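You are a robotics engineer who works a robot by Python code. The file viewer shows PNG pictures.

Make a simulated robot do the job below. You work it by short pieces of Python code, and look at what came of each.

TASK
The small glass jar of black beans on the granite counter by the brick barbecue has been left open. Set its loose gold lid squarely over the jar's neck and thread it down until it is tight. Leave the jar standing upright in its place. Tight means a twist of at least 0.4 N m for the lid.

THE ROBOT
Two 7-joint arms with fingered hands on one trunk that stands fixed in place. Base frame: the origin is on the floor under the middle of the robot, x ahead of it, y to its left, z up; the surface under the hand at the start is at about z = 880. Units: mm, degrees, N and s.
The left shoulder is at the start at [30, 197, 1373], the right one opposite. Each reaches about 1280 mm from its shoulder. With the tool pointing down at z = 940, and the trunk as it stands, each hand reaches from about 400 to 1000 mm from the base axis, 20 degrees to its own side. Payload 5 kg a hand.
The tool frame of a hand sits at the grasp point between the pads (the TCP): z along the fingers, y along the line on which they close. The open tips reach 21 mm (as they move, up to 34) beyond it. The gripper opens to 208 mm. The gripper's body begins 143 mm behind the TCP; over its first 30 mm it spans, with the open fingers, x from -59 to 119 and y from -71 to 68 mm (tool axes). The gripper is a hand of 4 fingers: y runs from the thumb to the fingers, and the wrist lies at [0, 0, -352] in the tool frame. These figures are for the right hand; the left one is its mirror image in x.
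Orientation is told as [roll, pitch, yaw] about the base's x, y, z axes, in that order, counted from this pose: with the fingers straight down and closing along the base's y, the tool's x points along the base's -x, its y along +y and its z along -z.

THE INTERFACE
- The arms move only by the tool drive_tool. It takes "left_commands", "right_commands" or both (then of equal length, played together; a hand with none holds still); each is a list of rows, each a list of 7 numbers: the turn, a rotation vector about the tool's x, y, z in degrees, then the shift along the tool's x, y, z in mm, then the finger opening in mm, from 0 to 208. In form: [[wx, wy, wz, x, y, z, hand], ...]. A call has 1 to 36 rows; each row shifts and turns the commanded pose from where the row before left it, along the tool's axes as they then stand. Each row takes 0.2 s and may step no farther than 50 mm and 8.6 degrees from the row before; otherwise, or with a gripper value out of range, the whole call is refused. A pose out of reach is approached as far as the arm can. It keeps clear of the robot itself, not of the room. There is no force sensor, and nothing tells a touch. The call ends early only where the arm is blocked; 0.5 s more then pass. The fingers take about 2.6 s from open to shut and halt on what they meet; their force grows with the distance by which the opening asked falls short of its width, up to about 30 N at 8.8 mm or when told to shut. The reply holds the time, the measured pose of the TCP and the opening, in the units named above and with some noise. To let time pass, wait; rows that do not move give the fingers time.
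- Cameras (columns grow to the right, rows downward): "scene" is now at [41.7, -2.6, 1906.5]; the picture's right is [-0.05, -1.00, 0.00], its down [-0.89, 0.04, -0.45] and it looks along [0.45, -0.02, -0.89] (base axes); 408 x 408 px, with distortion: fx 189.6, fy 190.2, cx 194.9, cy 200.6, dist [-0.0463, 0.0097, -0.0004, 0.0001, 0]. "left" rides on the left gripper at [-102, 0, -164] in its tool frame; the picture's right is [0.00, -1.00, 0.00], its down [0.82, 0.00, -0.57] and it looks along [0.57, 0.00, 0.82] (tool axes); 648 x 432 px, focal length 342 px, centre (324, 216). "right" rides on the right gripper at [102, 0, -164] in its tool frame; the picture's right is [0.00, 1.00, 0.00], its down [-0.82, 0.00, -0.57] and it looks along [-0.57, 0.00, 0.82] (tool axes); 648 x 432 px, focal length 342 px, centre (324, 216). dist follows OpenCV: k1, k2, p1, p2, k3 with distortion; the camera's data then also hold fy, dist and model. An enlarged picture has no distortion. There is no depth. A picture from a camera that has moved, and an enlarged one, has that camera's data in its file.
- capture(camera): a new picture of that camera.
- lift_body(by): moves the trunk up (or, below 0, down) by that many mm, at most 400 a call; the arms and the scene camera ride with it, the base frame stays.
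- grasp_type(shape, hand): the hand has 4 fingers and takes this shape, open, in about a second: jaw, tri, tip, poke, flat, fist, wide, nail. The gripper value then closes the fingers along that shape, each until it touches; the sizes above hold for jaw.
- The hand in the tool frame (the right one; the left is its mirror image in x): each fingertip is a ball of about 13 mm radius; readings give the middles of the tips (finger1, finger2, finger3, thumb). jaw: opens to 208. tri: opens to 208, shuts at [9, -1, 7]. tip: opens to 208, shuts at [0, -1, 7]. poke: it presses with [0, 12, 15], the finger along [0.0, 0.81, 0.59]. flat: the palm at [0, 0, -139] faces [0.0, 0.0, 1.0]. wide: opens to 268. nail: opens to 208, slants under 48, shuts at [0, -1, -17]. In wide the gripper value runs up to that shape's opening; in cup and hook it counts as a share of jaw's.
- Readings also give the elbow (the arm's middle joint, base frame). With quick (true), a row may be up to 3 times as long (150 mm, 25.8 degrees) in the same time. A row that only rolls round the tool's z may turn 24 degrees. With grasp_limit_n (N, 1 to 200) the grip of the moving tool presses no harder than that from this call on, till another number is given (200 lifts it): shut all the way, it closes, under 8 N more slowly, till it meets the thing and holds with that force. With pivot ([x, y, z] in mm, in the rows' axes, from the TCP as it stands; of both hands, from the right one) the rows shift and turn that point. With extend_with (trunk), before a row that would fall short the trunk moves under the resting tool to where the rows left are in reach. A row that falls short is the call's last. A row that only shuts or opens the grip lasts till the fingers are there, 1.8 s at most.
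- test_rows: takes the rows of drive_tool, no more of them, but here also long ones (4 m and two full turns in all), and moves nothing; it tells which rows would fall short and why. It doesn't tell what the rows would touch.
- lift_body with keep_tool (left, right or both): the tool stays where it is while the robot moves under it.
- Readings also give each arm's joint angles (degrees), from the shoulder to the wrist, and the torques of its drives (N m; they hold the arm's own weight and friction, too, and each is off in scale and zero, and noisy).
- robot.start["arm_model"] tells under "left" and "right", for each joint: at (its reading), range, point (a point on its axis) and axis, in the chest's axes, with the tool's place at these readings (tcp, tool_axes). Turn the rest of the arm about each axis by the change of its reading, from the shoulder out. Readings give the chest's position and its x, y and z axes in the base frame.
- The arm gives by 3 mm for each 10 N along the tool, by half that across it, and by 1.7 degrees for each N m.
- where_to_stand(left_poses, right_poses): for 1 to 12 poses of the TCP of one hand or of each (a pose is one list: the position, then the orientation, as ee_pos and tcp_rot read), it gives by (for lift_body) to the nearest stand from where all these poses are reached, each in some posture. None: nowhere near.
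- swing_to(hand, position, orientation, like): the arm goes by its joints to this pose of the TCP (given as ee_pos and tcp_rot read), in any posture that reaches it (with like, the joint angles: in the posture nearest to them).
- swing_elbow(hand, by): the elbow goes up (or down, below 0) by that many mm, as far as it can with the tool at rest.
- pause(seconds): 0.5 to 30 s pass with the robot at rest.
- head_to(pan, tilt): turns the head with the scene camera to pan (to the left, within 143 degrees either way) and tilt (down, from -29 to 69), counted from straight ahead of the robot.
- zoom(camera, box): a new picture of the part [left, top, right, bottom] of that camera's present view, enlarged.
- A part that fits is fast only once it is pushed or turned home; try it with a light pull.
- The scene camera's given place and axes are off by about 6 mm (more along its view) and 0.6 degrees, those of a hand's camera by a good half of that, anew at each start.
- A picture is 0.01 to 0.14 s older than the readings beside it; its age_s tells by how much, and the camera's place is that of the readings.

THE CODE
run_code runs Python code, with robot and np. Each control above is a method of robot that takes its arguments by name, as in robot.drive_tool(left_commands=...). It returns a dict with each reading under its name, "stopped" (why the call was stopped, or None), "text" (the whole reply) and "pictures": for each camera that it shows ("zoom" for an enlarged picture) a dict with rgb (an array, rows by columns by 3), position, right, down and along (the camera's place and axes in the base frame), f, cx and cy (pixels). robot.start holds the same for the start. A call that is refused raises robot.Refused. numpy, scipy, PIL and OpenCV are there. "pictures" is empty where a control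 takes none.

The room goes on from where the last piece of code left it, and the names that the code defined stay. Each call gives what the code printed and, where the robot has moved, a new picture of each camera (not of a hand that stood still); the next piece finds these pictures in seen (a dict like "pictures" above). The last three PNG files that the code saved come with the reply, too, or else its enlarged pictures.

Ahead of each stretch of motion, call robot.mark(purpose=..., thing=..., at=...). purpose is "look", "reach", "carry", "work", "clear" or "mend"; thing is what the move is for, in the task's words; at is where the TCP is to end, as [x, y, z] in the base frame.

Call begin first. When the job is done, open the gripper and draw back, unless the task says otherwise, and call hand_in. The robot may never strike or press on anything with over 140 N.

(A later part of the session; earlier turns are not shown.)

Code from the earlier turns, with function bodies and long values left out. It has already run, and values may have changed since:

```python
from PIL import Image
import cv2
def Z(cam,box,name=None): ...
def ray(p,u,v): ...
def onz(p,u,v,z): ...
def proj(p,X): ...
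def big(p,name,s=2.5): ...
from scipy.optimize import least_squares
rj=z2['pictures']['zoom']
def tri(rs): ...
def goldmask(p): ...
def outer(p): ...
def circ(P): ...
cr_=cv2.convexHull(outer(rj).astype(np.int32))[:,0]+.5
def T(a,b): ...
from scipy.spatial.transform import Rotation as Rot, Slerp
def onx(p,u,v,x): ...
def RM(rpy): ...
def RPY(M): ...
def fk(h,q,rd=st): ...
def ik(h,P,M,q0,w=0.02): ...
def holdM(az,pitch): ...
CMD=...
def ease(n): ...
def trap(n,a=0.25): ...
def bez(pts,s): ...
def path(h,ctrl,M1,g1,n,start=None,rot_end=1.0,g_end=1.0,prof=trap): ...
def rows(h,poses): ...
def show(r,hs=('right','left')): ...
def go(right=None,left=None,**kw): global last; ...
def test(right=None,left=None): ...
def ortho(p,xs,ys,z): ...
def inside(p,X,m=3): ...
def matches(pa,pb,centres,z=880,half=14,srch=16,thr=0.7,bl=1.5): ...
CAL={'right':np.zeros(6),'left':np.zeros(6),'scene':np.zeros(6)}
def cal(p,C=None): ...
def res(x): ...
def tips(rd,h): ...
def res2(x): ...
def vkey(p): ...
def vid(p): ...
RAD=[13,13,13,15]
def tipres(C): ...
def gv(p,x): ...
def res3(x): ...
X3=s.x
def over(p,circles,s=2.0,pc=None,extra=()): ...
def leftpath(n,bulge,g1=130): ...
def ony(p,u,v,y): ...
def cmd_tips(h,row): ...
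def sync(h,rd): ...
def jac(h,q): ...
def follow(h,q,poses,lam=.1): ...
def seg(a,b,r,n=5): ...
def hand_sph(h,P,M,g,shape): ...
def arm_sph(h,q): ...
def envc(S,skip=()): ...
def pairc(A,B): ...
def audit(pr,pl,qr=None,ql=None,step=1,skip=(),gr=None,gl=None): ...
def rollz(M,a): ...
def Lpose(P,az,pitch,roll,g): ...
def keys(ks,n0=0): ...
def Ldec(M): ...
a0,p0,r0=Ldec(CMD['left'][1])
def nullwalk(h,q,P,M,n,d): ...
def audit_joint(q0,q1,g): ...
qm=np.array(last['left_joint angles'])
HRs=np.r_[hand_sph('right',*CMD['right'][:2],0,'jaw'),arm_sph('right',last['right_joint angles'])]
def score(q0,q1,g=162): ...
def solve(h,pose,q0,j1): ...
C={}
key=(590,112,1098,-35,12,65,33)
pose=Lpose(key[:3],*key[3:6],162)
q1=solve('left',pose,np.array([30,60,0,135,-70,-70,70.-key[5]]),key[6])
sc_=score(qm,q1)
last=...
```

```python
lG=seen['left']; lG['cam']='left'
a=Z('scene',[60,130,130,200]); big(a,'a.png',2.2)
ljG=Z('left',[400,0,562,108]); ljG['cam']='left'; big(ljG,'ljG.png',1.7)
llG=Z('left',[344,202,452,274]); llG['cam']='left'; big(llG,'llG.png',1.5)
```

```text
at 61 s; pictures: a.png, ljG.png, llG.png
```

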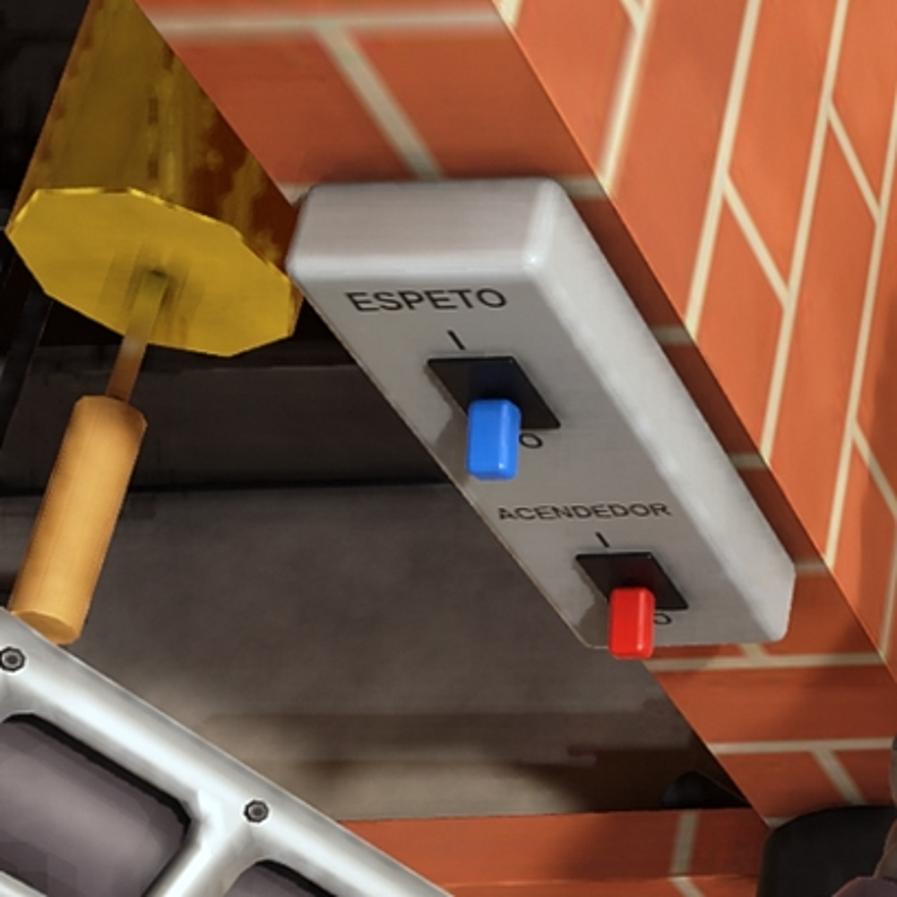

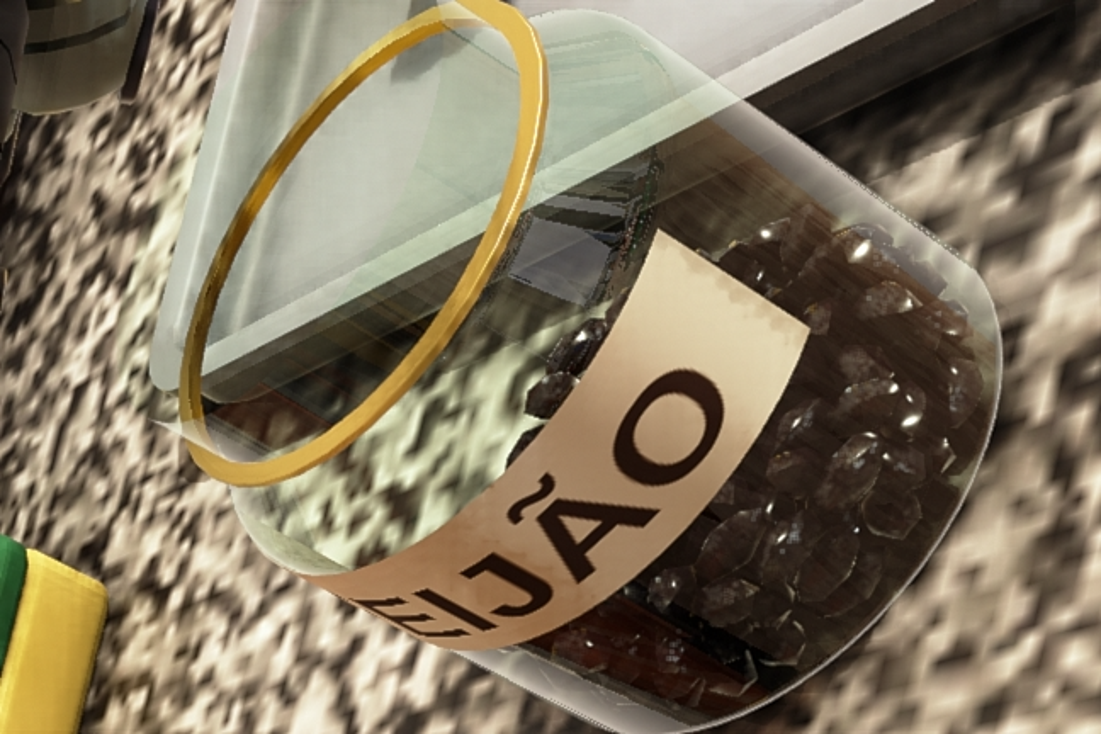

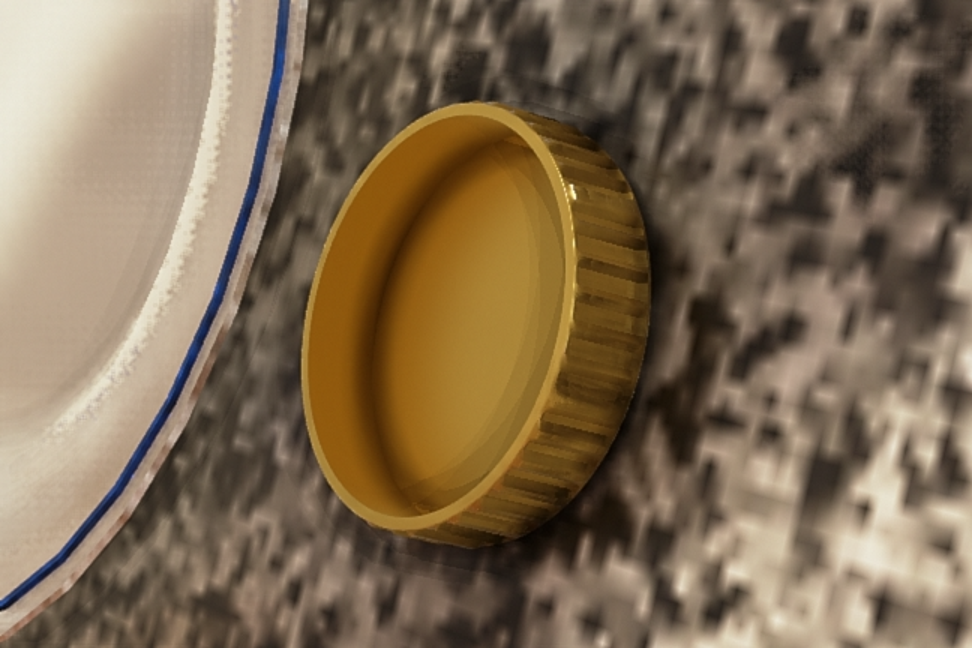

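```python
rimG=np.array([(302,372),(312,285),(345,200),(395,135),(440,107),(480,102),(520,118),(560,170),(578,245),(570,335),(540,425),(490,495),(440,526),(400,530),(350,508),(315,450)])/1.5
botG=np.array([(580,130),(622,170),(645,235),(651,300),(640,380),(612,450),(570,505),(520,538)])/1.5
q=cal(llG)
for z in (878,881,884,893,895,897): print(z,'rim',np.array(circ(np.array([onz(q,*u,z) for u in rimG]))),'bot',np.array(circ(np.array([onz(q,*u,z) for u in botG]))))
ringG=np.array([(179,400),(190,310),(228,215),(290,122),(355,55),(420,10),(520,12),(548,80),(540,170),(497,270),(430,370),(350,445),(290,480),(240,486),(195,462)])/1.7
q=cal(ljG)
for z in (965,970,975): print(z,np.array(circ(np.array([onz(q,*u,z) for u in ringG]))))
c0=circ(np.array([onz(q,*u,971) for u in ringG]))
Image.fromarray(over(ljG,[((c0[0],c0[1],980,31),(255,0,0)),((c0[0],c0[1],985,31),(0,0,255)),((c0[0],c0[1],881,39),(0,255,0))],1.7)).save('o1.png')
P0=CMD['left'][0]
KL=keys([[0,*P0,-35,12,65,162],[5,586,110,1075,-35,5,125,110],[10,585,110,1028,-35,0,180,92]])
pL=[Lpose(k[:3],*k[3:]) for k in KL]
pR=path('right',[(790,-60,1075),(811,117,1075),(811,117,975)],RM([0,0,15]),92,15,rot_end=.9); pL+=[pL[-1]]*(len(pR)-len(pL))
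qq=audit(pR,pL); t=test(right=pR,left=pL)
```

```text
878 rim [822.56 122.71  35.02   0.18] bot [803.8  122.96  33.51   0.24]
881 rim [818.45 122.72  34.67   0.18] bot [799.87 122.97  33.18   0.24]
884 rim [814.34 122.73  34.31   0.18] bot [795.95 122.97  32.84   0.24]
893 rim [802.01 122.76  33.26   0.17] bot [784.19 123.    31.83   0.23]
895 rim [799.27 122.76  33.02   0.17] bot [781.57 123.    31.6    0.23]
897 rim [796.53 122.77  32.78   0.17] bot [778.96 123.01  31.37   0.23]
965 [688.76 -83.8   35.04   0.68]
970 [682.26 -78.87  34.21   0.67]
975 [675.75 -73.95  33.38   0.65]
1 L [ 590  112 1097] [ 33  49   0 145 -58 -74  -9] ('switch', 71) ('switch', 155) | R [ 687  -79 1049] j7 -149 ('neck', 41) | hands 133 arms 264
2 L [ 589  111 1093] [ 32  50  -2 144 -59 -77 -20] ('switch', 77) ('pillar', 145) | R [ 697  -77 1051] j7 -146 ('neck', 43) | hands 114 arms 264
3 L [ 588  111 1088] [ 30  53  -4 143 -61 -81 -36] ('switch', 82) ('pillar', 132) | R [ 712  -70 1055] j7 -142 ('neck', 47) | hands 105 arms 264
4 L [ 587  110 1081] [ 29  55  -6 141 -62 -85 -51] ('switch', 75) ('pillar', 117) | R [ 732  -57 1059] j7 -136 ('neck', 51) | hands 91 arms 264
5 L [ 586  110 1075] [ 28  58  -8 140 -63 -88 -65] ('switch', 71) ('pillar', 106) | R [ 751  -38 1062] j7 -130 ('neck', 54) | hands 94 arms 264
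6 L [ 586  110 1066] [ 26  60 -10 139 -63 -91 -78] ('switch', 69) ('pillar', 94) | R [ 766  -17 1063] j7 -123 ('neck', 60) | hands 104 arms 264
7 L [ 585  110 1054] [ 25  63 -12 137 -64 -94 -92] ('switch', 70) ('pillar', 82) | R [ 778    6 1062] j7 -116 ('neck', 75) | hands 107 arms 264
8 L [ 585  110 1042] [  24   66  -13  135  -64  -97 -106] ('pillar', 68) ('pillar', 71) | R [ 789   30 1058] j7 -108 ('neck', 97) | hands 120 arms 264
9 L [ 585  110 1032] [  23   68  -15  133  -64 -100 -115] ('blower', 63) ('switch', 56) | R [ 797   53 1052] j7 -101 ('neck', 123) | hands 102 arms 261
10 L [ 585  110 1028] [  23   69  -15  132  -64 -101 -119] ('blower', 60) ('switch', 50) | R [ 803   76 1041] j7 -93 ('plate', 115) | hands 92 arms 257
11 L [ 585  110 1028] [  23   69  -15  132  -64 -101 -119] ('blower', 60) ('switch', 50) | R [ 808   97 1025] j7 -86 ('plate', 99) | hands 90 arms 253
12 L [ 585  110 1028] [  23   69  -15  132  -64 -101 -119] ('blower', 60) ('switch', 50) | R [ 810  111 1005] j7 -81 ('plate', 79) | hands 96 arms 250
13 L [ 585  110 1028] [  23   69  -15  132  -64 -101 -119] ('blower', 60) ('switch', 50) | R [811 116 989] j7 -78 ('plate', 64) | hands 100 arms 248
14 L [ 585  110 1028] [  23   69  -15  132  -64 -101 -119] ('blower', 60) ('switch', 50) | R [811 117 978] j7 -77 ('plate', 54) | hands 101 arms 248
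15 L [ 585  110 1028] [  23   69  -15  132  -64 -101 -119] ('blower', 60) ('switch', 50) | R [811 117 975] j7 -77 ('plate', 51) | hands 101 arms 248
right_commands max turn 7.561306952397434 max step 26.14827809714345
left_commands max turn 15.903153071925322 max step 12.433163293385647
every row is in reach
left fingertips at the last pose, as now bent (base frame): [[475.0, -13.0, 991.0], [538.0, 28.0, 1028.0], [474.0, -13.0, 1065.0], [645.0, 185.0, 1028.0]]
right fingertips at the last pose, as now bent (base frame): [[775.0, 108.0, 970.0], [807.0, 133.0, 965.0], [846.0, 128.0, 970.0], [812.0, 111.0, 972.0]]
at 63 s; pictures: scene, o1.png
```

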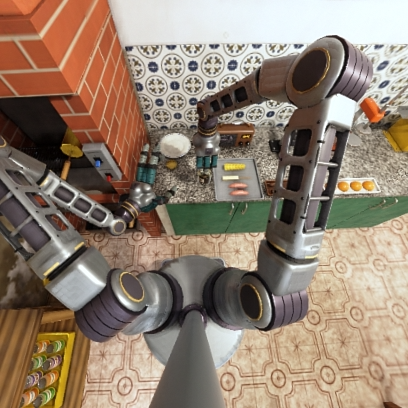

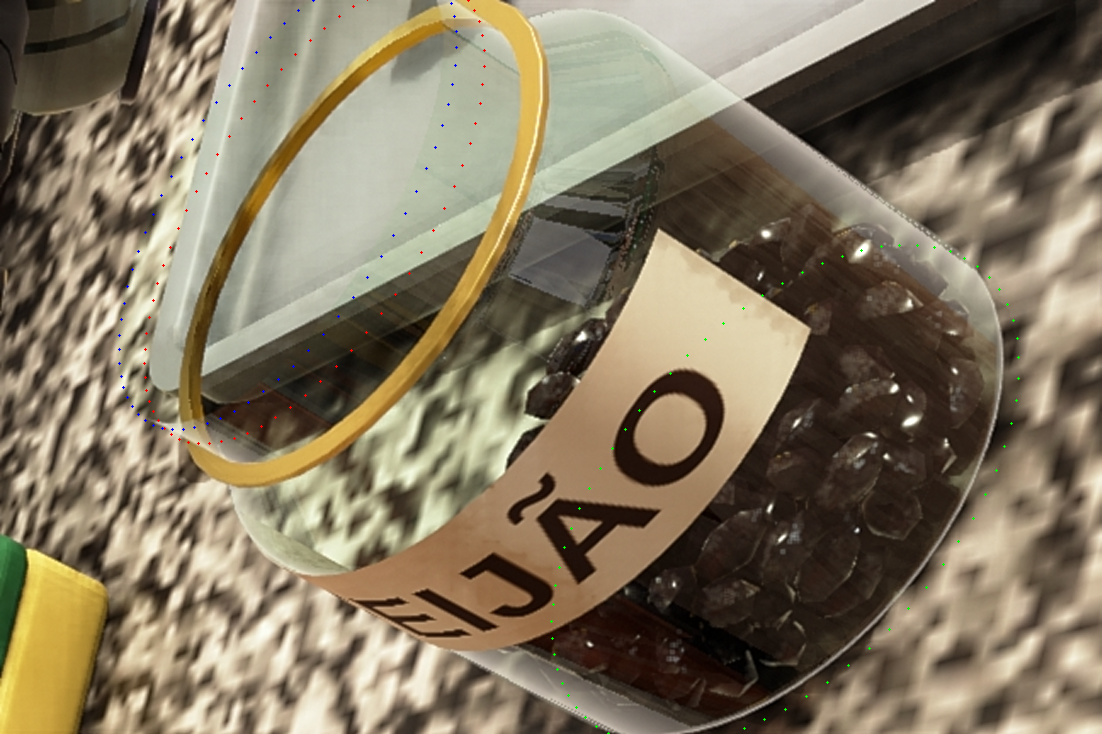

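```python
pR=path('right',[(788,-60,1075),(806,117,1075),(806,117,950)],RM([0,0,15]),92,15,rot_end=.85)
robot.mark(purpose='mend',thing='gold lid',at=[806,117,950])
r=go(right=pR,left=pL); rdH=r
rH=Z('right',[200,70,470,250],'rH.png'); rH['cam']='right'
```

```text
Traceback (most recent call last):
  File "code33", line 4, in <module>
    r=go(right=pR,left=pL); rdH=r
  File "code6", line 36, in go
    r=robot.drive_tool(**a,**kw)
Refused: row 2 steps farther than a row can; nothing moved
at 64 s; pictures: scene
```

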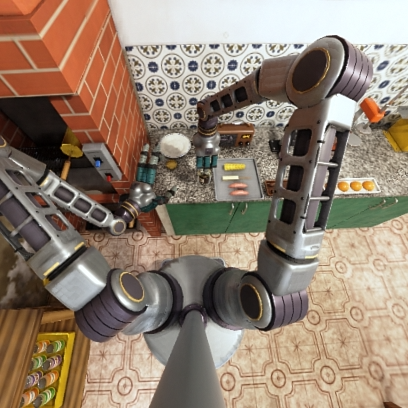

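```python
n=18; s_=trap(n,.15); P0=CMD['left'][0]
pL=[Lpose(P0+(np.array([585,110,1028])-P0)*np.array([s,s,s*s*(3-2*s)]),-35,12*(1-min(1,s*1.3)),65+115*s,162-70*min(1,s*1.5)) for s in s_]
pR=path('right',[(788,-60,1075),(806,117,1075),(806,117,950)],RM([0,0,15]),92,n,rot_end=.85)
qq=audit(pR,pL,step=2); t=test(right=pR,left=pL)
```

```text
1 L [ 590  112 1098] [ 33  48   1 145 -58 -73  -6] ('switch', 69) ('switch', 156) | R [ 686  -80 1049] j7 -149 ('neck', 40) | hands 135 arms 264
3 L [ 589  112 1096] [ 32  50  -1 144 -59 -76 -17] ('switch', 75) ('pillar', 149) | R [ 705  -74 1053] j7 -143 ('neck', 45) | hands 117 arms 264
5 L [ 589  112 1088] [ 31  53  -3 143 -61 -80 -32] ('switch', 82) ('pillar', 134) | R [ 737  -51 1060] j7 -132 ('neck', 52) | hands 96 arms 264
7 L [ 588  111 1076] [ 30  56  -6 141 -62 -84 -48] ('switch', 75) ('pillar', 118) | R [ 765  -15 1062] j7 -119 ('neck', 61) | hands 95 arms 264
9 L [ 587  111 1063] [ 29  60  -8 138 -64 -89 -63] ('switch', 72) ('pillar', 103) | R [ 784   26 1056] j7 -106 ('neck', 93) | hands 93 arms 264
11 L [ 587  111 1050] [ 28  64 -10 136 -65 -93 -78] ('switch', 72) ('pillar', 89) | R [ 796   66 1040] j7 -92 ('plate', 117) | hands 102 arms 258
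13 L [ 586  111 1038] [ 27  67 -11 133 -66 -96 -93] ('blower', 72) ('switch', 71) | R [ 803   99 1010] j7 -81 ('plate', 86) | hands 95 arms 251
15 L [ 586  110 1030] [  25   69  -13  133  -65  -99 -107] ('blower', 63) ('switch', 57) | R [806 115 973] j7 -77 ('plate', 52) | hands 97 arms 248
17 L [ 585  110 1028] [  24   69  -15  132  -65 -100 -118] ('blower', 60) ('switch', 51) | R [806 117 953] j7 -76 ('plate', 36) | hands 96 arms 247
18 L [ 585  110 1028] [  23   69  -15  132  -64 -100 -119] ('blower', 60) ('switch', 51) | R [806 117 950] j7 -76 ('plate', 34) | hands 96 arms 247
right_commands max turn 7.094717427862349 max step 22.766745458725257
left_commands max turn 7.568593438957503 max step 6.8142818321398595
every row is in reach
left fingertips at the last pose, as now bent (base frame): [[474.0, -13.0, 991.0], [538.0, 28.0, 1028.0], [474.0, -13.0, 1065.0], [645.0, 185.0, 1028.0]]
right fingertips at the last pose, as now bent (base frame): [[770.0, 108.0, 945.0], [802.0, 132.0, 940.0], [841.0, 128.0, 945.0], [808.0, 111.0, 947.0]]
at 66 s; pictures: scene
```

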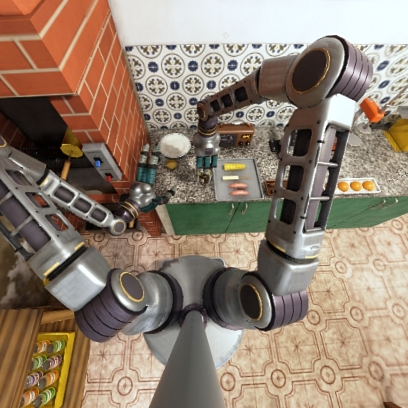

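```python
robot.mark(purpose='mend',thing='gold lid',at=[806,117,950])
r=go(right=pR,left=pL); rdH=r
rH=Z('right',[200,70,470,250],'rH.png'); rH['cam']='right'
```

```text
t 71.3 stopped None
right [806.4, 115.9, 950.6] [-0.1, 0.1, 15.2] cmd [806. 117. 950.] [ 0.  0. 15.] open 90.5 jaw
   tips [[36.7, 57.7, 9.0], [0.3, 57.6, 8.3], [-37.0, 58.4, 8.8], [-0.6, -61.0, 6.4]]
   q [-24.1, 72.2, -9.3, 61.8, -12.3, 54.0, -76.6] tau [-20.47, -60.45, 3.44, -17.45, -0.31, 0.48, 0.07] elbow [459.8, -60.6, 1532.5]
code6:39: UserWarning: Gimbal lock detected. Setting third angle to zero since it is not possible to uniquely determine all angles.
  last=r; LOG.append(r); show(r,[h for h,p in(('right',right),('left',left)) if p]); return r
left [584.1, 110.5, 1028.3] [65.0, 89.9, -149.9] cmd [ 585.  110. 1028.] [-145.   90.    0.] open 92.2 tip
   tips [[-37.1, 163.9, -19.4], [0.0, 58.6, 8.0], [37.3, 164.0, -20.6], [-0.2, -62.2, 6.5]]
   q [27.0, 68.0, -11.7, 133.8, -66.3, -97.5, -121.6] tau [-11.14, -33.85, 7.36, 8.08, -2.63, -4.48, 0.36] elbow [435.5, 448.2, 1429.9]
at 71 s; pictures: scene, right, left, rH.png
```

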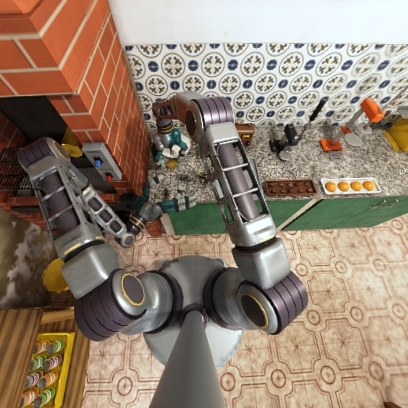

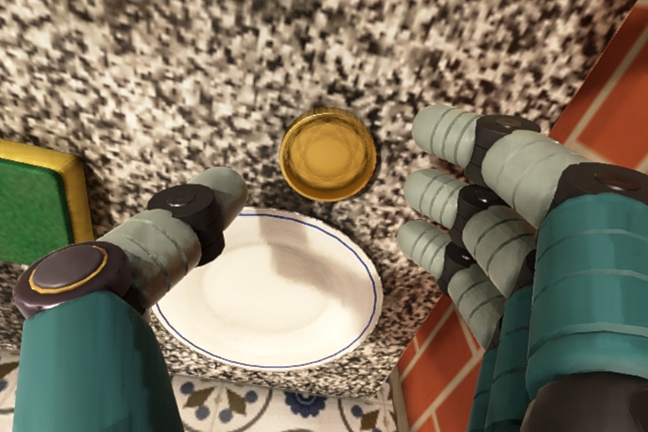

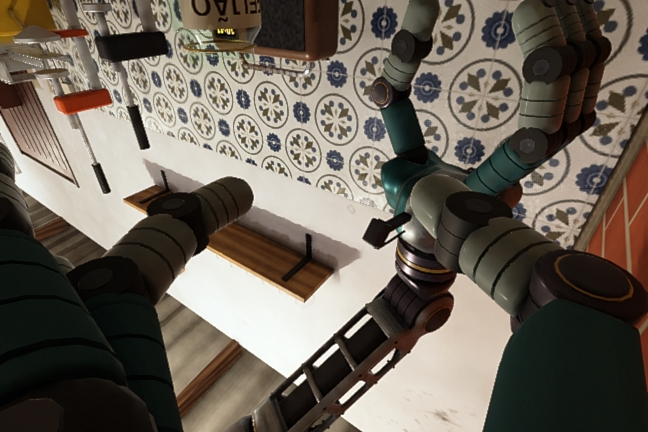

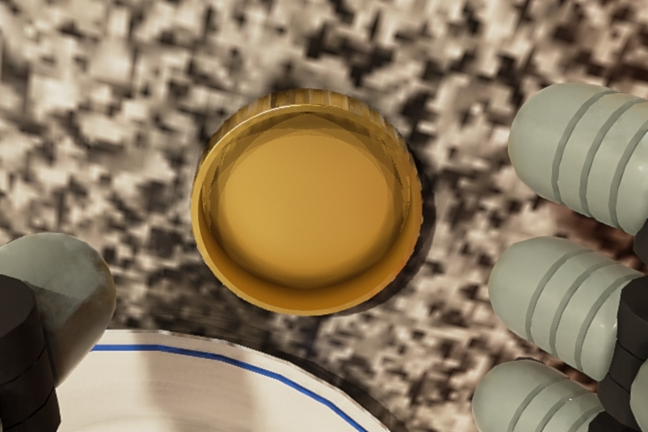

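```python
import warnings; warnings.filterwarnings('ignore')
rH2=Z('right',[247,100,409,208]); rH2['cam']='right'; big(rH2,'rH2.png',1.6)
lH=Z('left',[160,0,286,84]); lH['cam']='left'; big(lH,'lH.png',1.6)
lH2=Z('left',[170,140,494,356]); lH2['cam']='left'; big(lH2,'lH2.png',1.6)
rimH=np.array([(191,205),(200,168),(235,125),(270,109),(305,104),(345,111),(390,141),(415,180),(421,215),(408,258),(370,299),(310,316),(255,306),(210,265)])
for z in (893,895,897): print(z,np.array(circ(np.array([onz(cal(rH),*u,z) for u in rimH]))))
```

```text
893 [810.41 119.42  34.06   0.36]
895 [809.5  119.16  33.75   0.35]
897 [808.58 118.9   33.44   0.35]
at 71 s; pictures: rH2.png, lH.png, lH2.png
```

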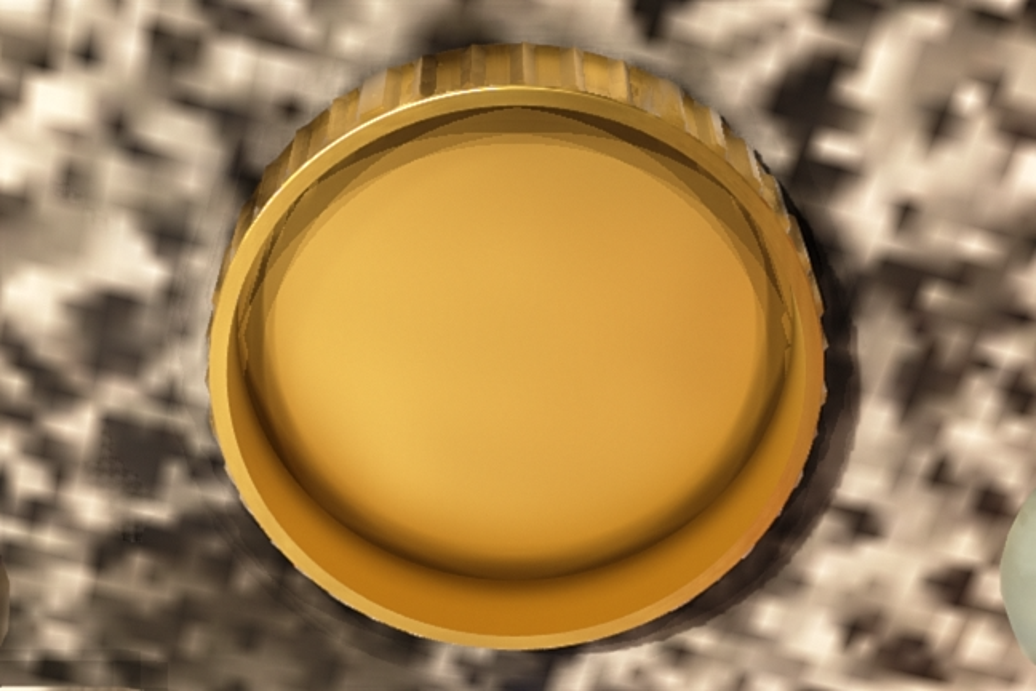

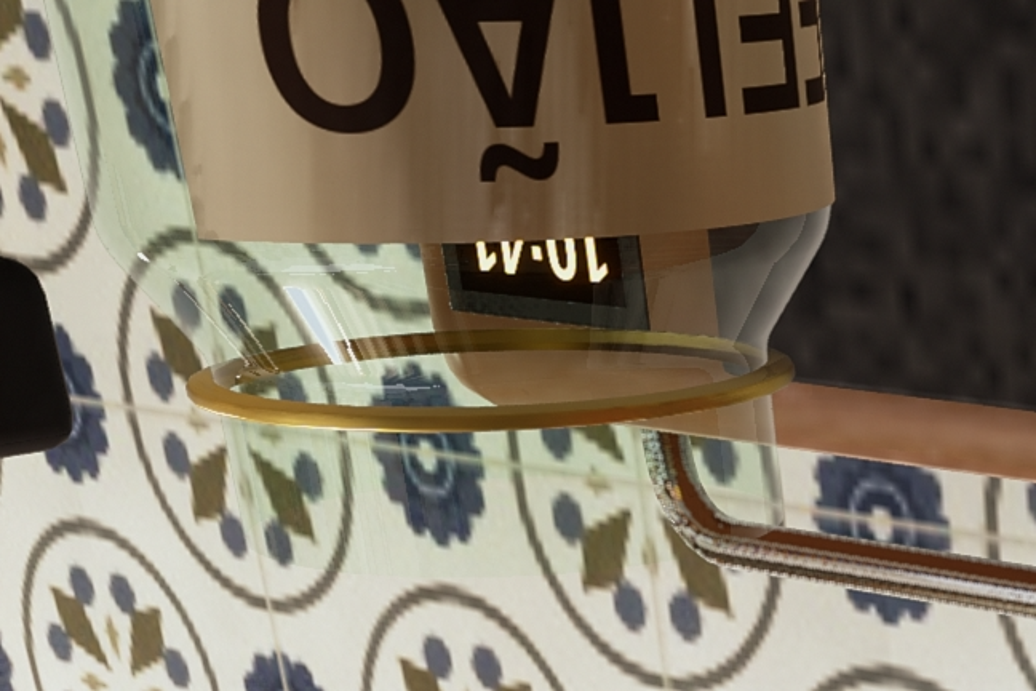

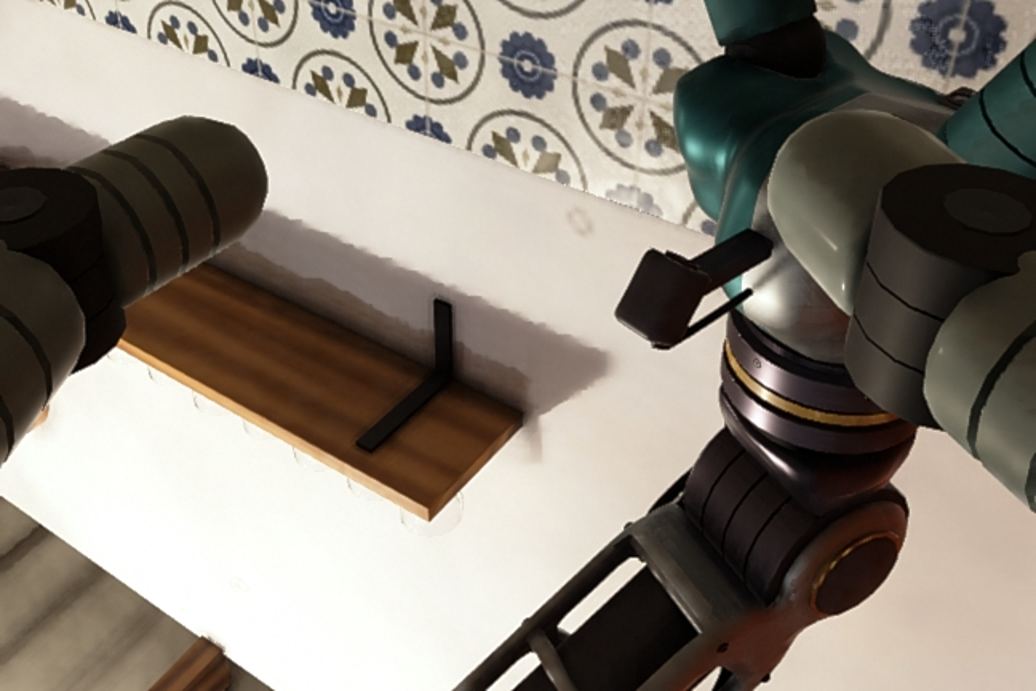

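```python
def planeX(p,u,v,P,M,x):
    d=M.T@ray(p,u,v); o=M.T@(p['position']-P); return o+d*(x-o[0])/d[0]
PLh,MLh=np.array(rdH['left_ee_pos']),RM(rdH['left_tcp_rot'])
TL=tips(rdH,'left')
edgeL={1:np.array([(150,127),(195,116),(240,131),(263,165),(268,195),(255,222)])/1.6,3:np.array([(870,111),(825,115),(790,137),(771,172),(770,205),(785,243)])/1.6}
ringH=np.array([(187,390),(205,412),(290,427),(400,431),(520,428),(650,417),(750,398),(790,380),(794,366),(770,348),(680,333),(520,328),(380,335),(270,353),(205,372)])/1.6
def ringres(p,U,c,Rm=32.8,rt=1.5):
    a=np.linspace(0,2*np.pi,720); X=np.c_[c[0]+Rm*np.cos(a),c[1]+Rm*np.sin(a),np.full(720,c[2])]-p['position']
    uv=proj(p,X+p['position']).astype(np.float32); out=[]
    for u in U:
        d=np.linalg.norm(np.cross(X,ray(p,*u)),axis=1).min(); sg=-1 if cv2.pointPolygonTest(uv,(float(u[0]),float(u[1])),False)>0 else 1
        out.append(sg*d-rt)
    return np.array(out)
def resL(x):
    Cc={'left':x[:6]}; p=cal(lH2,Cc)
    t=np.array([np.linalg.norm(np.cross(TL[k]-p['position'],ray(p,*u)))-RAD[k] for k in edgeL for u in edgeL[k]])
    c=x[6:9]
    lid=np.array([np.hypot(*(onz(cal(llG,Cc),*u,895)[:2]-[809.5,119.2]))-33.5 for u in rimG])
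    return np.r_[t/1.5,ringres(cal(lH,Cc),ringH,c,x[9])/1.5,ringres(cal(ljG,Cc),ringG,c,x[9])/1.5,lid/4,ringres(gv(rj,X3),cr_[::4],c,x[9])/3,x[:3]/[2,2,3],x[3:6]/.25]
s=least_squares(resL,np.r_[np.zeros(6),684.5,-85.3,971,32.8],diff_step=None,x_scale=1.0); print(s.x,np.abs(s.fun).max(),s.fun[:12]*1.5)
CAL['left']=s.x[:6]; RING=s.x[6:10]
p=cal(lH2); print('DIP',planeX(p,20/1.6,205/1.6,PLh,MLh,-14),'thumb IP',planeX(p,985/1.6,207/1.6,PLh,MLh,-16))
q=cal(lH)
for uv in [(245,555),(783,530),(500,580)]:
    d=ray(q,uv[0]/1.6,uv[1]/1.6); o=q['position']; tt=((RING[:2]-o[:2])@d[:2])/(d[:2]@d[:2]); X=o+tt*d; print('neck edge',X[2],np.hypot(*(X[:2]-RING[:2])))
def tiltx(M,a): return M@Rot.from_rotvec([np.radians(a),0,0]).as_matrix()
GR=[np.array([809.2,120.6,899.5]),tiltx(RM([0,0,15]),-1),61.]
HP=np.array([640.,71.5,1028.]); zL=holdM(-35,0)[:,2]
HR_=[HP+[0,0,14.2],tiltx(RM([0,0,55]),-1),61.]; HL_=Lpose(HP-7*zL,-35,0,180,88)
n=13
pR=path('right',[GR[0]+[0,0,130],HR_[0]+70*zL+[0,0,5],HR_[0]],HR_[1],61,11,start=GR,rot_end=.8); pR+=[pR[-1]]*(n-len(pR))
pL=[list(CMD['left'])]*6+path('left',[HL_[0]],HL_[1],88,n-6)
qq=audit(pR,pL,gr=65,step=2)
print('closed',pairc(hand_sph('right',HR_[0],HR_[1],62,'jaw'),hand_sph('left',HL_[0],HL_[1],65,'tip')))
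```

```text
[ -2.49  -2.41  -3.01   0.37  -0.3    0.04 684.65 -85.11 973.15  32.39] 1.4992287892806366 [ 0.34 -0.12  0.05 -0.15  0.2  -0.4  -0.09 -0.18 -0.13 -0.27 -0.39  0.07]
DIP [-14.    77.49 -20.57] thumb IP [-16.   -71.8  -23.42]
neck edge 990.5358467751028 31.254597685557215
neck edge 990.7410837718862 30.701525906685447
neck edge 995.1820785636424 3.1941799625873144
1 L [ 585  110 1028] [  27   68  -12  132  -66  -97 -121] ('blower', 60) ('switch', 61) | R [809 121 905] j7 -78 ('counter', 3) | hands 79 arms 247
3 L [ 585  110 1028] [  27   68  -12  132  -66  -97 -121] ('blower', 60) ('switch', 61) | R [802 115 951] j7 -87 ('plate', 31) | hands 77 arms 250
5 L [ 585  110 1028] [  27   68  -12  132  -66  -97 -121] ('blower', 60) ('switch', 61) | R [ 771   95 1003] j7 -96 ('plate', 88) | hands 42 arms 256
7 L [ 588  108 1028] [  27   68  -11  132  -66  -97 -121] ('blower', 60) ('switch', 60) | R [ 721   70 1033] j7 -104 ('neck', 101) | hands 33 arms 263
9 L [ 605   96 1028] [  26   68  -10  131  -63  -96 -120] ('counter', 49) ('switch', 57) | R [ 661   63 1043] j7 -105 ('neck', 85) | hands -4 arms 251
11 L [ 624   83 1028] [  24   69   -8  130  -61  -94 -119] ('counter', 35) ('switch', 55) | R [ 640   72 1042] j7 -103 ('neck', 92) | hands 9 arms 209
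13 L [ 634   76 1028] [  23   69   -7  129  -60  -93 -118] ('counter', 29) ('switch', 54) | R [ 640   72 1042] j7 -103 ('neck', 92) | hands 16 arms 197
closed 8
at 71 s; pictures: none, as the robot has not moved
```

```python
robot.mark(purpose='mend',thing='gold lid',at=[809,120,902])
r=go(right=path('right',[(809.2,120.6,930),GR[0]],GR[1],76,6))
r=go(right=[GR],grasp_limit_n=6); rdI=r
rI=Z('right',[200,90,470,270],'rI.png'); rI['cam']='right'
print(tips(r,'right'))
```

```text
t 73.0 stopped None
right [810.0, 119.5, 901.7] [0.4, 0.1, 14.9] cmd [809.2 120.6 899.5] [ 1.  0. 15.] open 75.7 jaw
   tips [[37.1, 50.6, 7.8], [-0.6, 51.8, 7.9], [-36.8, 51.5, 8.0], [0.7, -52.5, 5.8]]
   q [-22.6, 76.6, -8.9, 58.9, -12.5, 52.2, -76.7] tau [-17.81, -54.71, 2.68, -15.59, -0.5, 0.15, 0.0] elbow [470.7, -57.2, 1497.8]
t 73.7 stopped None
right [810.5, 118.8, 902.7] [0.3, 0.1, 14.9] cmd [809.2 120.6 899.5] [ 1.  0. 15.] open 68.1 jaw
   tips [[36.8, 44.8, 7.7], [0.0, 45.6, 7.9], [-36.6, 46.3, 7.7], [-0.6, -50.4, 5.0]]
   q [-22.6, 76.6, -9.0, 58.9, -12.5, 52.3, -76.6] tau [-20.13, -54.1, 4.36, -15.37, 0.3, -0.12, -0.03] elbow [470.7, -57.2, 1497.8]
[[763.4  152.67 895.3 ]
 [798.75 162.9  895.04]
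 [833.94 172.99 895.18]
 [824.02  70.27 897.44]]
at 74 s; pictures: scene, right, left, rI.png
```

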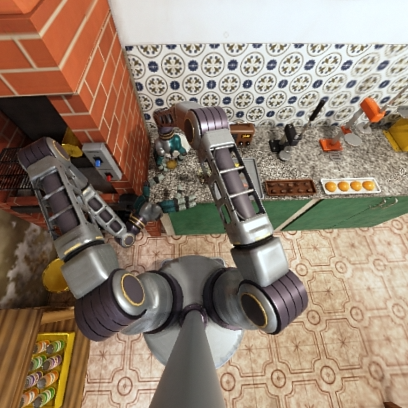

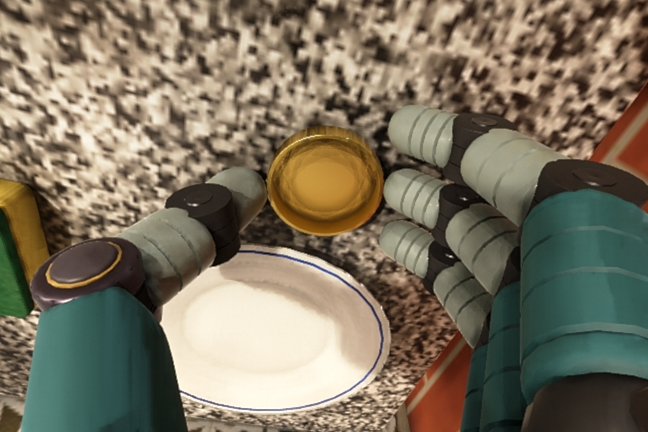

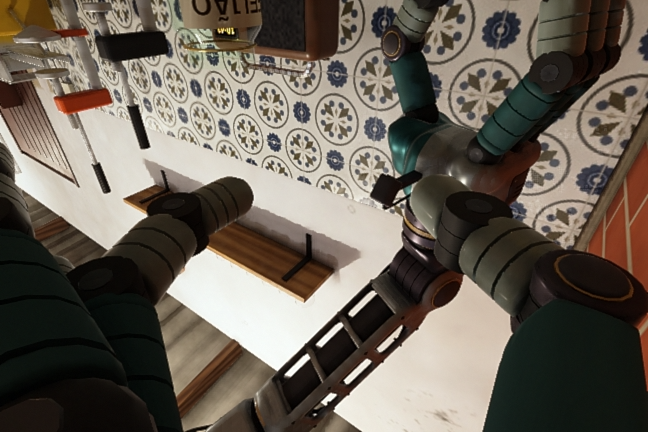

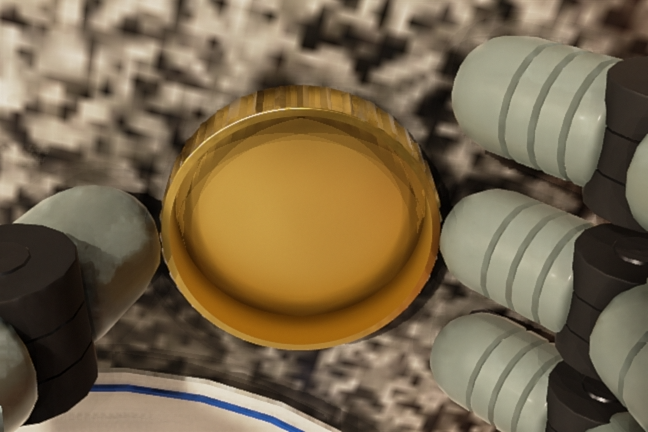

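```python
GR2=[GR[0]+[0.3,-0.6,1.8],GR[1],61.]
r=go(right=[GR2,GR2]); rdI=r
rI2=Z('right',[200,90,470,270],'rI.png'); rI2['cam']='right'
print(tips(r,'right'))
```

```text
t 74.6 stopped None
right [809.7, 119.2, 903.3] [0.5, 0.1, 15.1] cmd [809.5 120.  901.3] [ 1.  0. 15.] open 63.7 jaw
   tips [[36.6, 41.5, 7.7], [0.4, 45.6, 8.5], [-37.0, 43.2, 7.6], [0.4, -47.1, 4.6]]
   q [-22.4, 76.4, -8.8, 59.0, -12.5, 52.1, -76.8] tau [-20.75, -56.98, 4.54, -15.98, 0.25, 0.2, 0.01] elbow [471.2, -56.0, 1493.7]
[[763.52 149.79 896.03]
 [797.4  163.19 895.2 ]
 [834.14 170.61 896.01]
 [821.56  73.66 898.29]]
at 75 s; pictures: scene, right, rI.png
```

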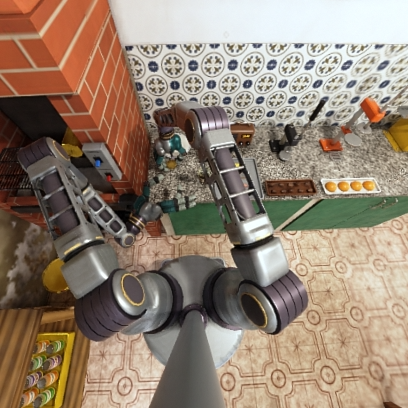

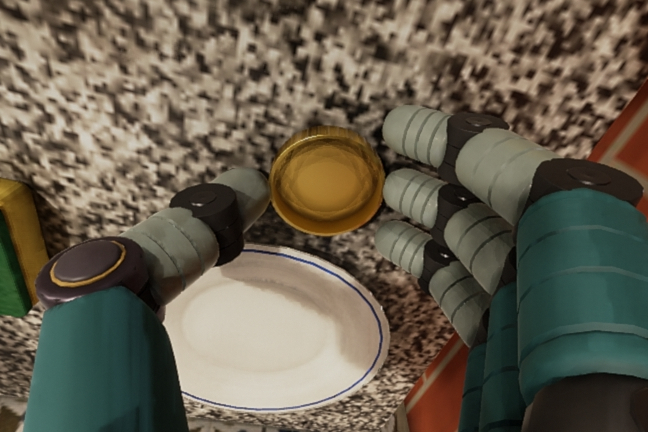

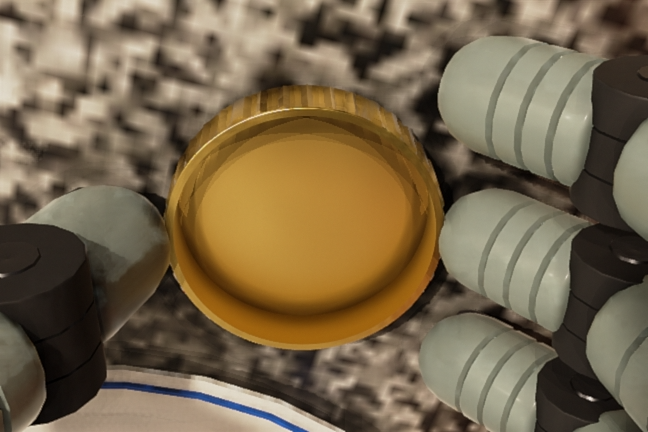

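```python
def lidfit(p):
    h=cv2.cvtColor(p['rgb'],cv2.COLOR_RGB2HSV); m=((h[...,1]>165)&(h[...,2]>70)&(h[...,0]>8)&(h[...,0]<30)).astype(np.uint8)
    m=cv2.morphologyEx(m,cv2.MORPH_OPEN,np.ones((3,3),np.uint8)); n_,lab,stt,_=cv2.connectedComponentsWithStats(m); k=1+stt[1:,4].argmax(); m=(lab==k)
    low=lambda u: np.mean([np.nonzero(m[:,c])[0].max() if m[:,c].any() else -1 for c in range(u-8,u+9)])
    return np.array([low(215),low(305),low(395)])
ref=lidfit(rI2); print('ref',ref,lidfit(rI))
UP=[GR2[0]+[0,0,9],GR2[1],61.]
HP=np.array([640.,71.5,1028.]); zL=holdM(-35,0)[:,2]
HR_=[HP+[0,0,13.2],tiltx(RM([0,0,55]),-.7),61.]; HL_=Lpose(HP-7*zL,-35,0,180,88)
n=14
pR=path('right',[UP[0]+[0,0,120],HR_[0]+85*zL+[0,0,5],HR_[0]],HR_[1],61,11,start=UP,rot_end=.8); pR+=[pR[-1]]*(n-len(pR))
pL=[list(CMD['left'])]*8+path('left',[HL_[0]],HL_[1],88,n-8)
qq=audit(pR,pL,gr=65); t=test(right=pR,left=pL)
```

```text
ref [319.18 347.   318.59] [321.76 347.47 316.18]
1 L [ 585  110 1028] [  27   68  -12  132  -66  -97 -121] ('blower', 60) ('switch', 61) | R [809 120 916] j7 -78 ('counter', 13) | hands 83 arms 248
2 L [ 585  110 1028] [  27   68  -12  132  -66  -97 -121] ('blower', 60) ('switch', 61) | R [808 119 933] j7 -81 ('plate', 18) | hands 93 arms 249
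3 L [ 585  110 1028] [  27   68  -12  132  -66  -97 -121] ('blower', 60) ('switch', 61) | R [802 113 961] j7 -86 ('plate', 39) | hands 75 arms 251
4 L [ 585  110 1028] [  27   68  -12  132  -66  -97 -121] ('blower', 60) ('switch', 61) | R [789 103 988] j7 -91 ('plate', 67) | hands 57 arms 254
5 L [ 585  110 1028] [  27   68  -12  132  -66  -97 -121] ('blower', 60) ('switch', 61) | R [ 771   89 1009] j7 -96 ('plate', 94) | hands 45 arms 257
6 L [ 585  110 1028] [  27   68  -12  132  -66  -97 -121] ('blower', 60) ('switch', 61) | R [ 747   75 1025] j7 -100 ('neck', 113) | hands 45 arms 261
7 L [ 585  110 1028] [  27   68  -12  132  -66  -97 -121] ('blower', 60) ('switch', 61) | R [ 719   64 1035] j7 -104 ('neck', 97) | hands 40 arms 264
8 L [ 585  110 1028] [  27   68  -12  132  -66  -97 -121] ('blower', 60) ('switch', 61) | R [ 689   58 1041] j7 -106 ('neck', 85) | hands 24 arms 264
9 L [ 589  108 1028] [  27   68  -11  132  -66  -97 -121] ('blower', 60) ('switch', 60) | R [ 661   61 1042] j7 -105 ('neck', 84) | hands 9 arms 264
10 L [ 599  100 1028] [  26   68  -10  132  -64  -96 -120] ('counter', 54) ('switch', 58) | R [ 645   68 1042] j7 -103 ('neck', 89) | hands -4 arms 241
11 L [ 610   93 1028] [  25   68   -9  131  -63  -95 -120] ('counter', 45) ('switch', 57) | R [ 640   72 1041] j7 -103 ('neck', 91) | hands 0 arms 224
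12 L [ 620   85 1028] [  24   69   -8  130  -61  -94 -119] ('counter', 38) ('switch', 55) | R [ 640   72 1041] j7 -103 ('neck', 91) | hands 8 arms 212
13 L [ 631   78 1028] [  24   69   -7  129  -60  -94 -119] ('counter', 31) ('switch', 54) | R [ 640   72 1041] j7 -103 ('neck', 91) | hands 13 arms 201
14 L [ 634   76 1028] [  23   69   -7  129  -60  -93 -118] ('counter', 29) ('switch', 54) | R [ 640   72 1041] j7 -103 ('neck', 91) | hands 16 arms 197
right_commands max turn 5.901798528780269 max step 31.590766581535373
left_commands max turn 5.4523794539374586e-15 max step 12.8862977062132
every row is in reach
left fingertips at the last pose, as now bent (base frame): [[524.0, -48.0, 991.0], [607.0, 23.0, 1028.0], [524.0, -48.0, 1065.0], [675.0, 123.0, 1028.0]]
right fingertips at the last pose, as now bent (base frame): [[584.0, 65.0, 1034.0], [602.0, 98.0, 1033.0], [625.0, 127.0, 1034.0], [678.0, 45.0, 1036.0]]
at 75 s; pictures: scene
```

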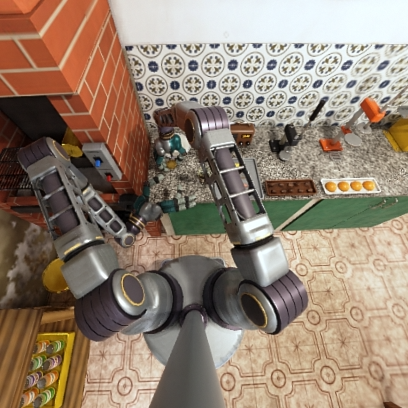

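```python
gs=[100,110,120,128,134,136,136,136,136,136,134,124,110,98]
pL=[[p[0],p[1],g] for p,g in zip(pL,gs)]
cl=[pairc(hand_sph('right',a[0],a[1],62,'jaw'),hand_sph('left',b[0],b[1],b[2],'tip')) for a,b in zip(pR,pL)]; print(cl)
assert min(cl)>=10
robot.mark(purpose='mend',thing='gold lid',at=[640,72,1041])
r=go(right=path('right',[UP[0]],UP[1],61,2))
a1=Z('right',[200,90,470,270]); f1=lidfit(a1)
r=robot.pause(seconds=1.0)
a2=Z('right',[200,90,470,270],'a2.png'); f2=lidfit(a2); print(ref,f1,f2,r['time'],r['right_opening'])
if np.abs(f2-f1).max()<1.0 and np.abs(f2-ref).max()<4:
    r=go(right=pR,left=pL); rdJ=r
    rJ=Z('right',[200,90,470,270],'rJ.png'); rJ['cam']='right'; print(lidfit(rJ))
    lJ=Z('left',[189,90,459,270],'lJ.png'); lJ['cam']='left'
    print(tips(r,'right'),tips(r,'left'))
```

```text
[84, 87, 66, 48, 43, 50, 42, 31, 25, 19, 19, 20, 20, 18]
t 75.5 stopped None
right [809.9, 118.7, 911.2] [0.8, 0.0, 15.1] cmd [809.5 120.  910.3] [ 1.  0. 15.] open 62.7 jaw
   tips [[37.6, 40.9, 9.1], [0.4, 45.6, 8.5], [-36.5, 42.0, 7.6], [0.4, -47.1, 4.6]]
   q [-22.4, 75.6, -8.5, 59.8, -12.4, 52.1, -76.9] tau [-19.72, -60.08, 4.2, -17.77, -0.13, 0.54, -0.02] elbow [468.1, -59.4, 1503.8]
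[319.18 347.   318.59] [318.12 347.   319.12] [317.94 347.   319.06] 76.5 62.7
t 79.7 stopped None
right [641.0, 70.9, 1042.6] [0.9, 0.3, 54.8] cmd [ 640.    71.5 1041.2] [ 0.7  0.  55. ] open 62.6 jaw
   tips [[37.6, 40.9, 9.1], [0.4, 45.6, 8.5], [-36.5, 42.0, 7.6], [0.4, -47.1, 4.6]]
   q [-24.8, 48.9, -2.7, 98.7, -23.6, 43.4, -103.0] tau [-15.65, -47.28, 6.63, -14.42, -0.2, 0.74, 0.0] elbow [382.1, -140.9, 1694.7]
left [633.1, 75.9, 1028.4] [91.7, 89.9, -123.1] cmd [ 634.27   75.52 1028.  ] [-145.   90.    0.] open 105.5 tip
   tips [[-37.3, 163.0, -18.0], [-0.1, 63.7, 7.8], [36.5, 161.2, -16.3], [0.9, -68.8, 6.6]]
   q [23.8, 68.4, -7.1, 129.8, -59.9, -93.7, -119.0] tau [-13.33, -35.92, 9.04, 6.45, -2.35, -4.6, 0.26] elbow [448.9, 423.6, 1438.0]
[320.35 349.29 320.53]
[[ 585.77   63.8  1034.34]
 [ 603.38   96.9  1034.82]
 [ 627.61  124.97 1035.47]
 [ 679.18   43.45 1037.26]] [[ 525.26  -47.73  991.38]
 [ 603.15   19.14 1028.41]
 [ 527.75  -47.11 1065.18]
 [ 677.79  128.63 1029.18]]
at 80 s; pictures: scene, right, left, a2.png, rJ.png, lJ.png
```

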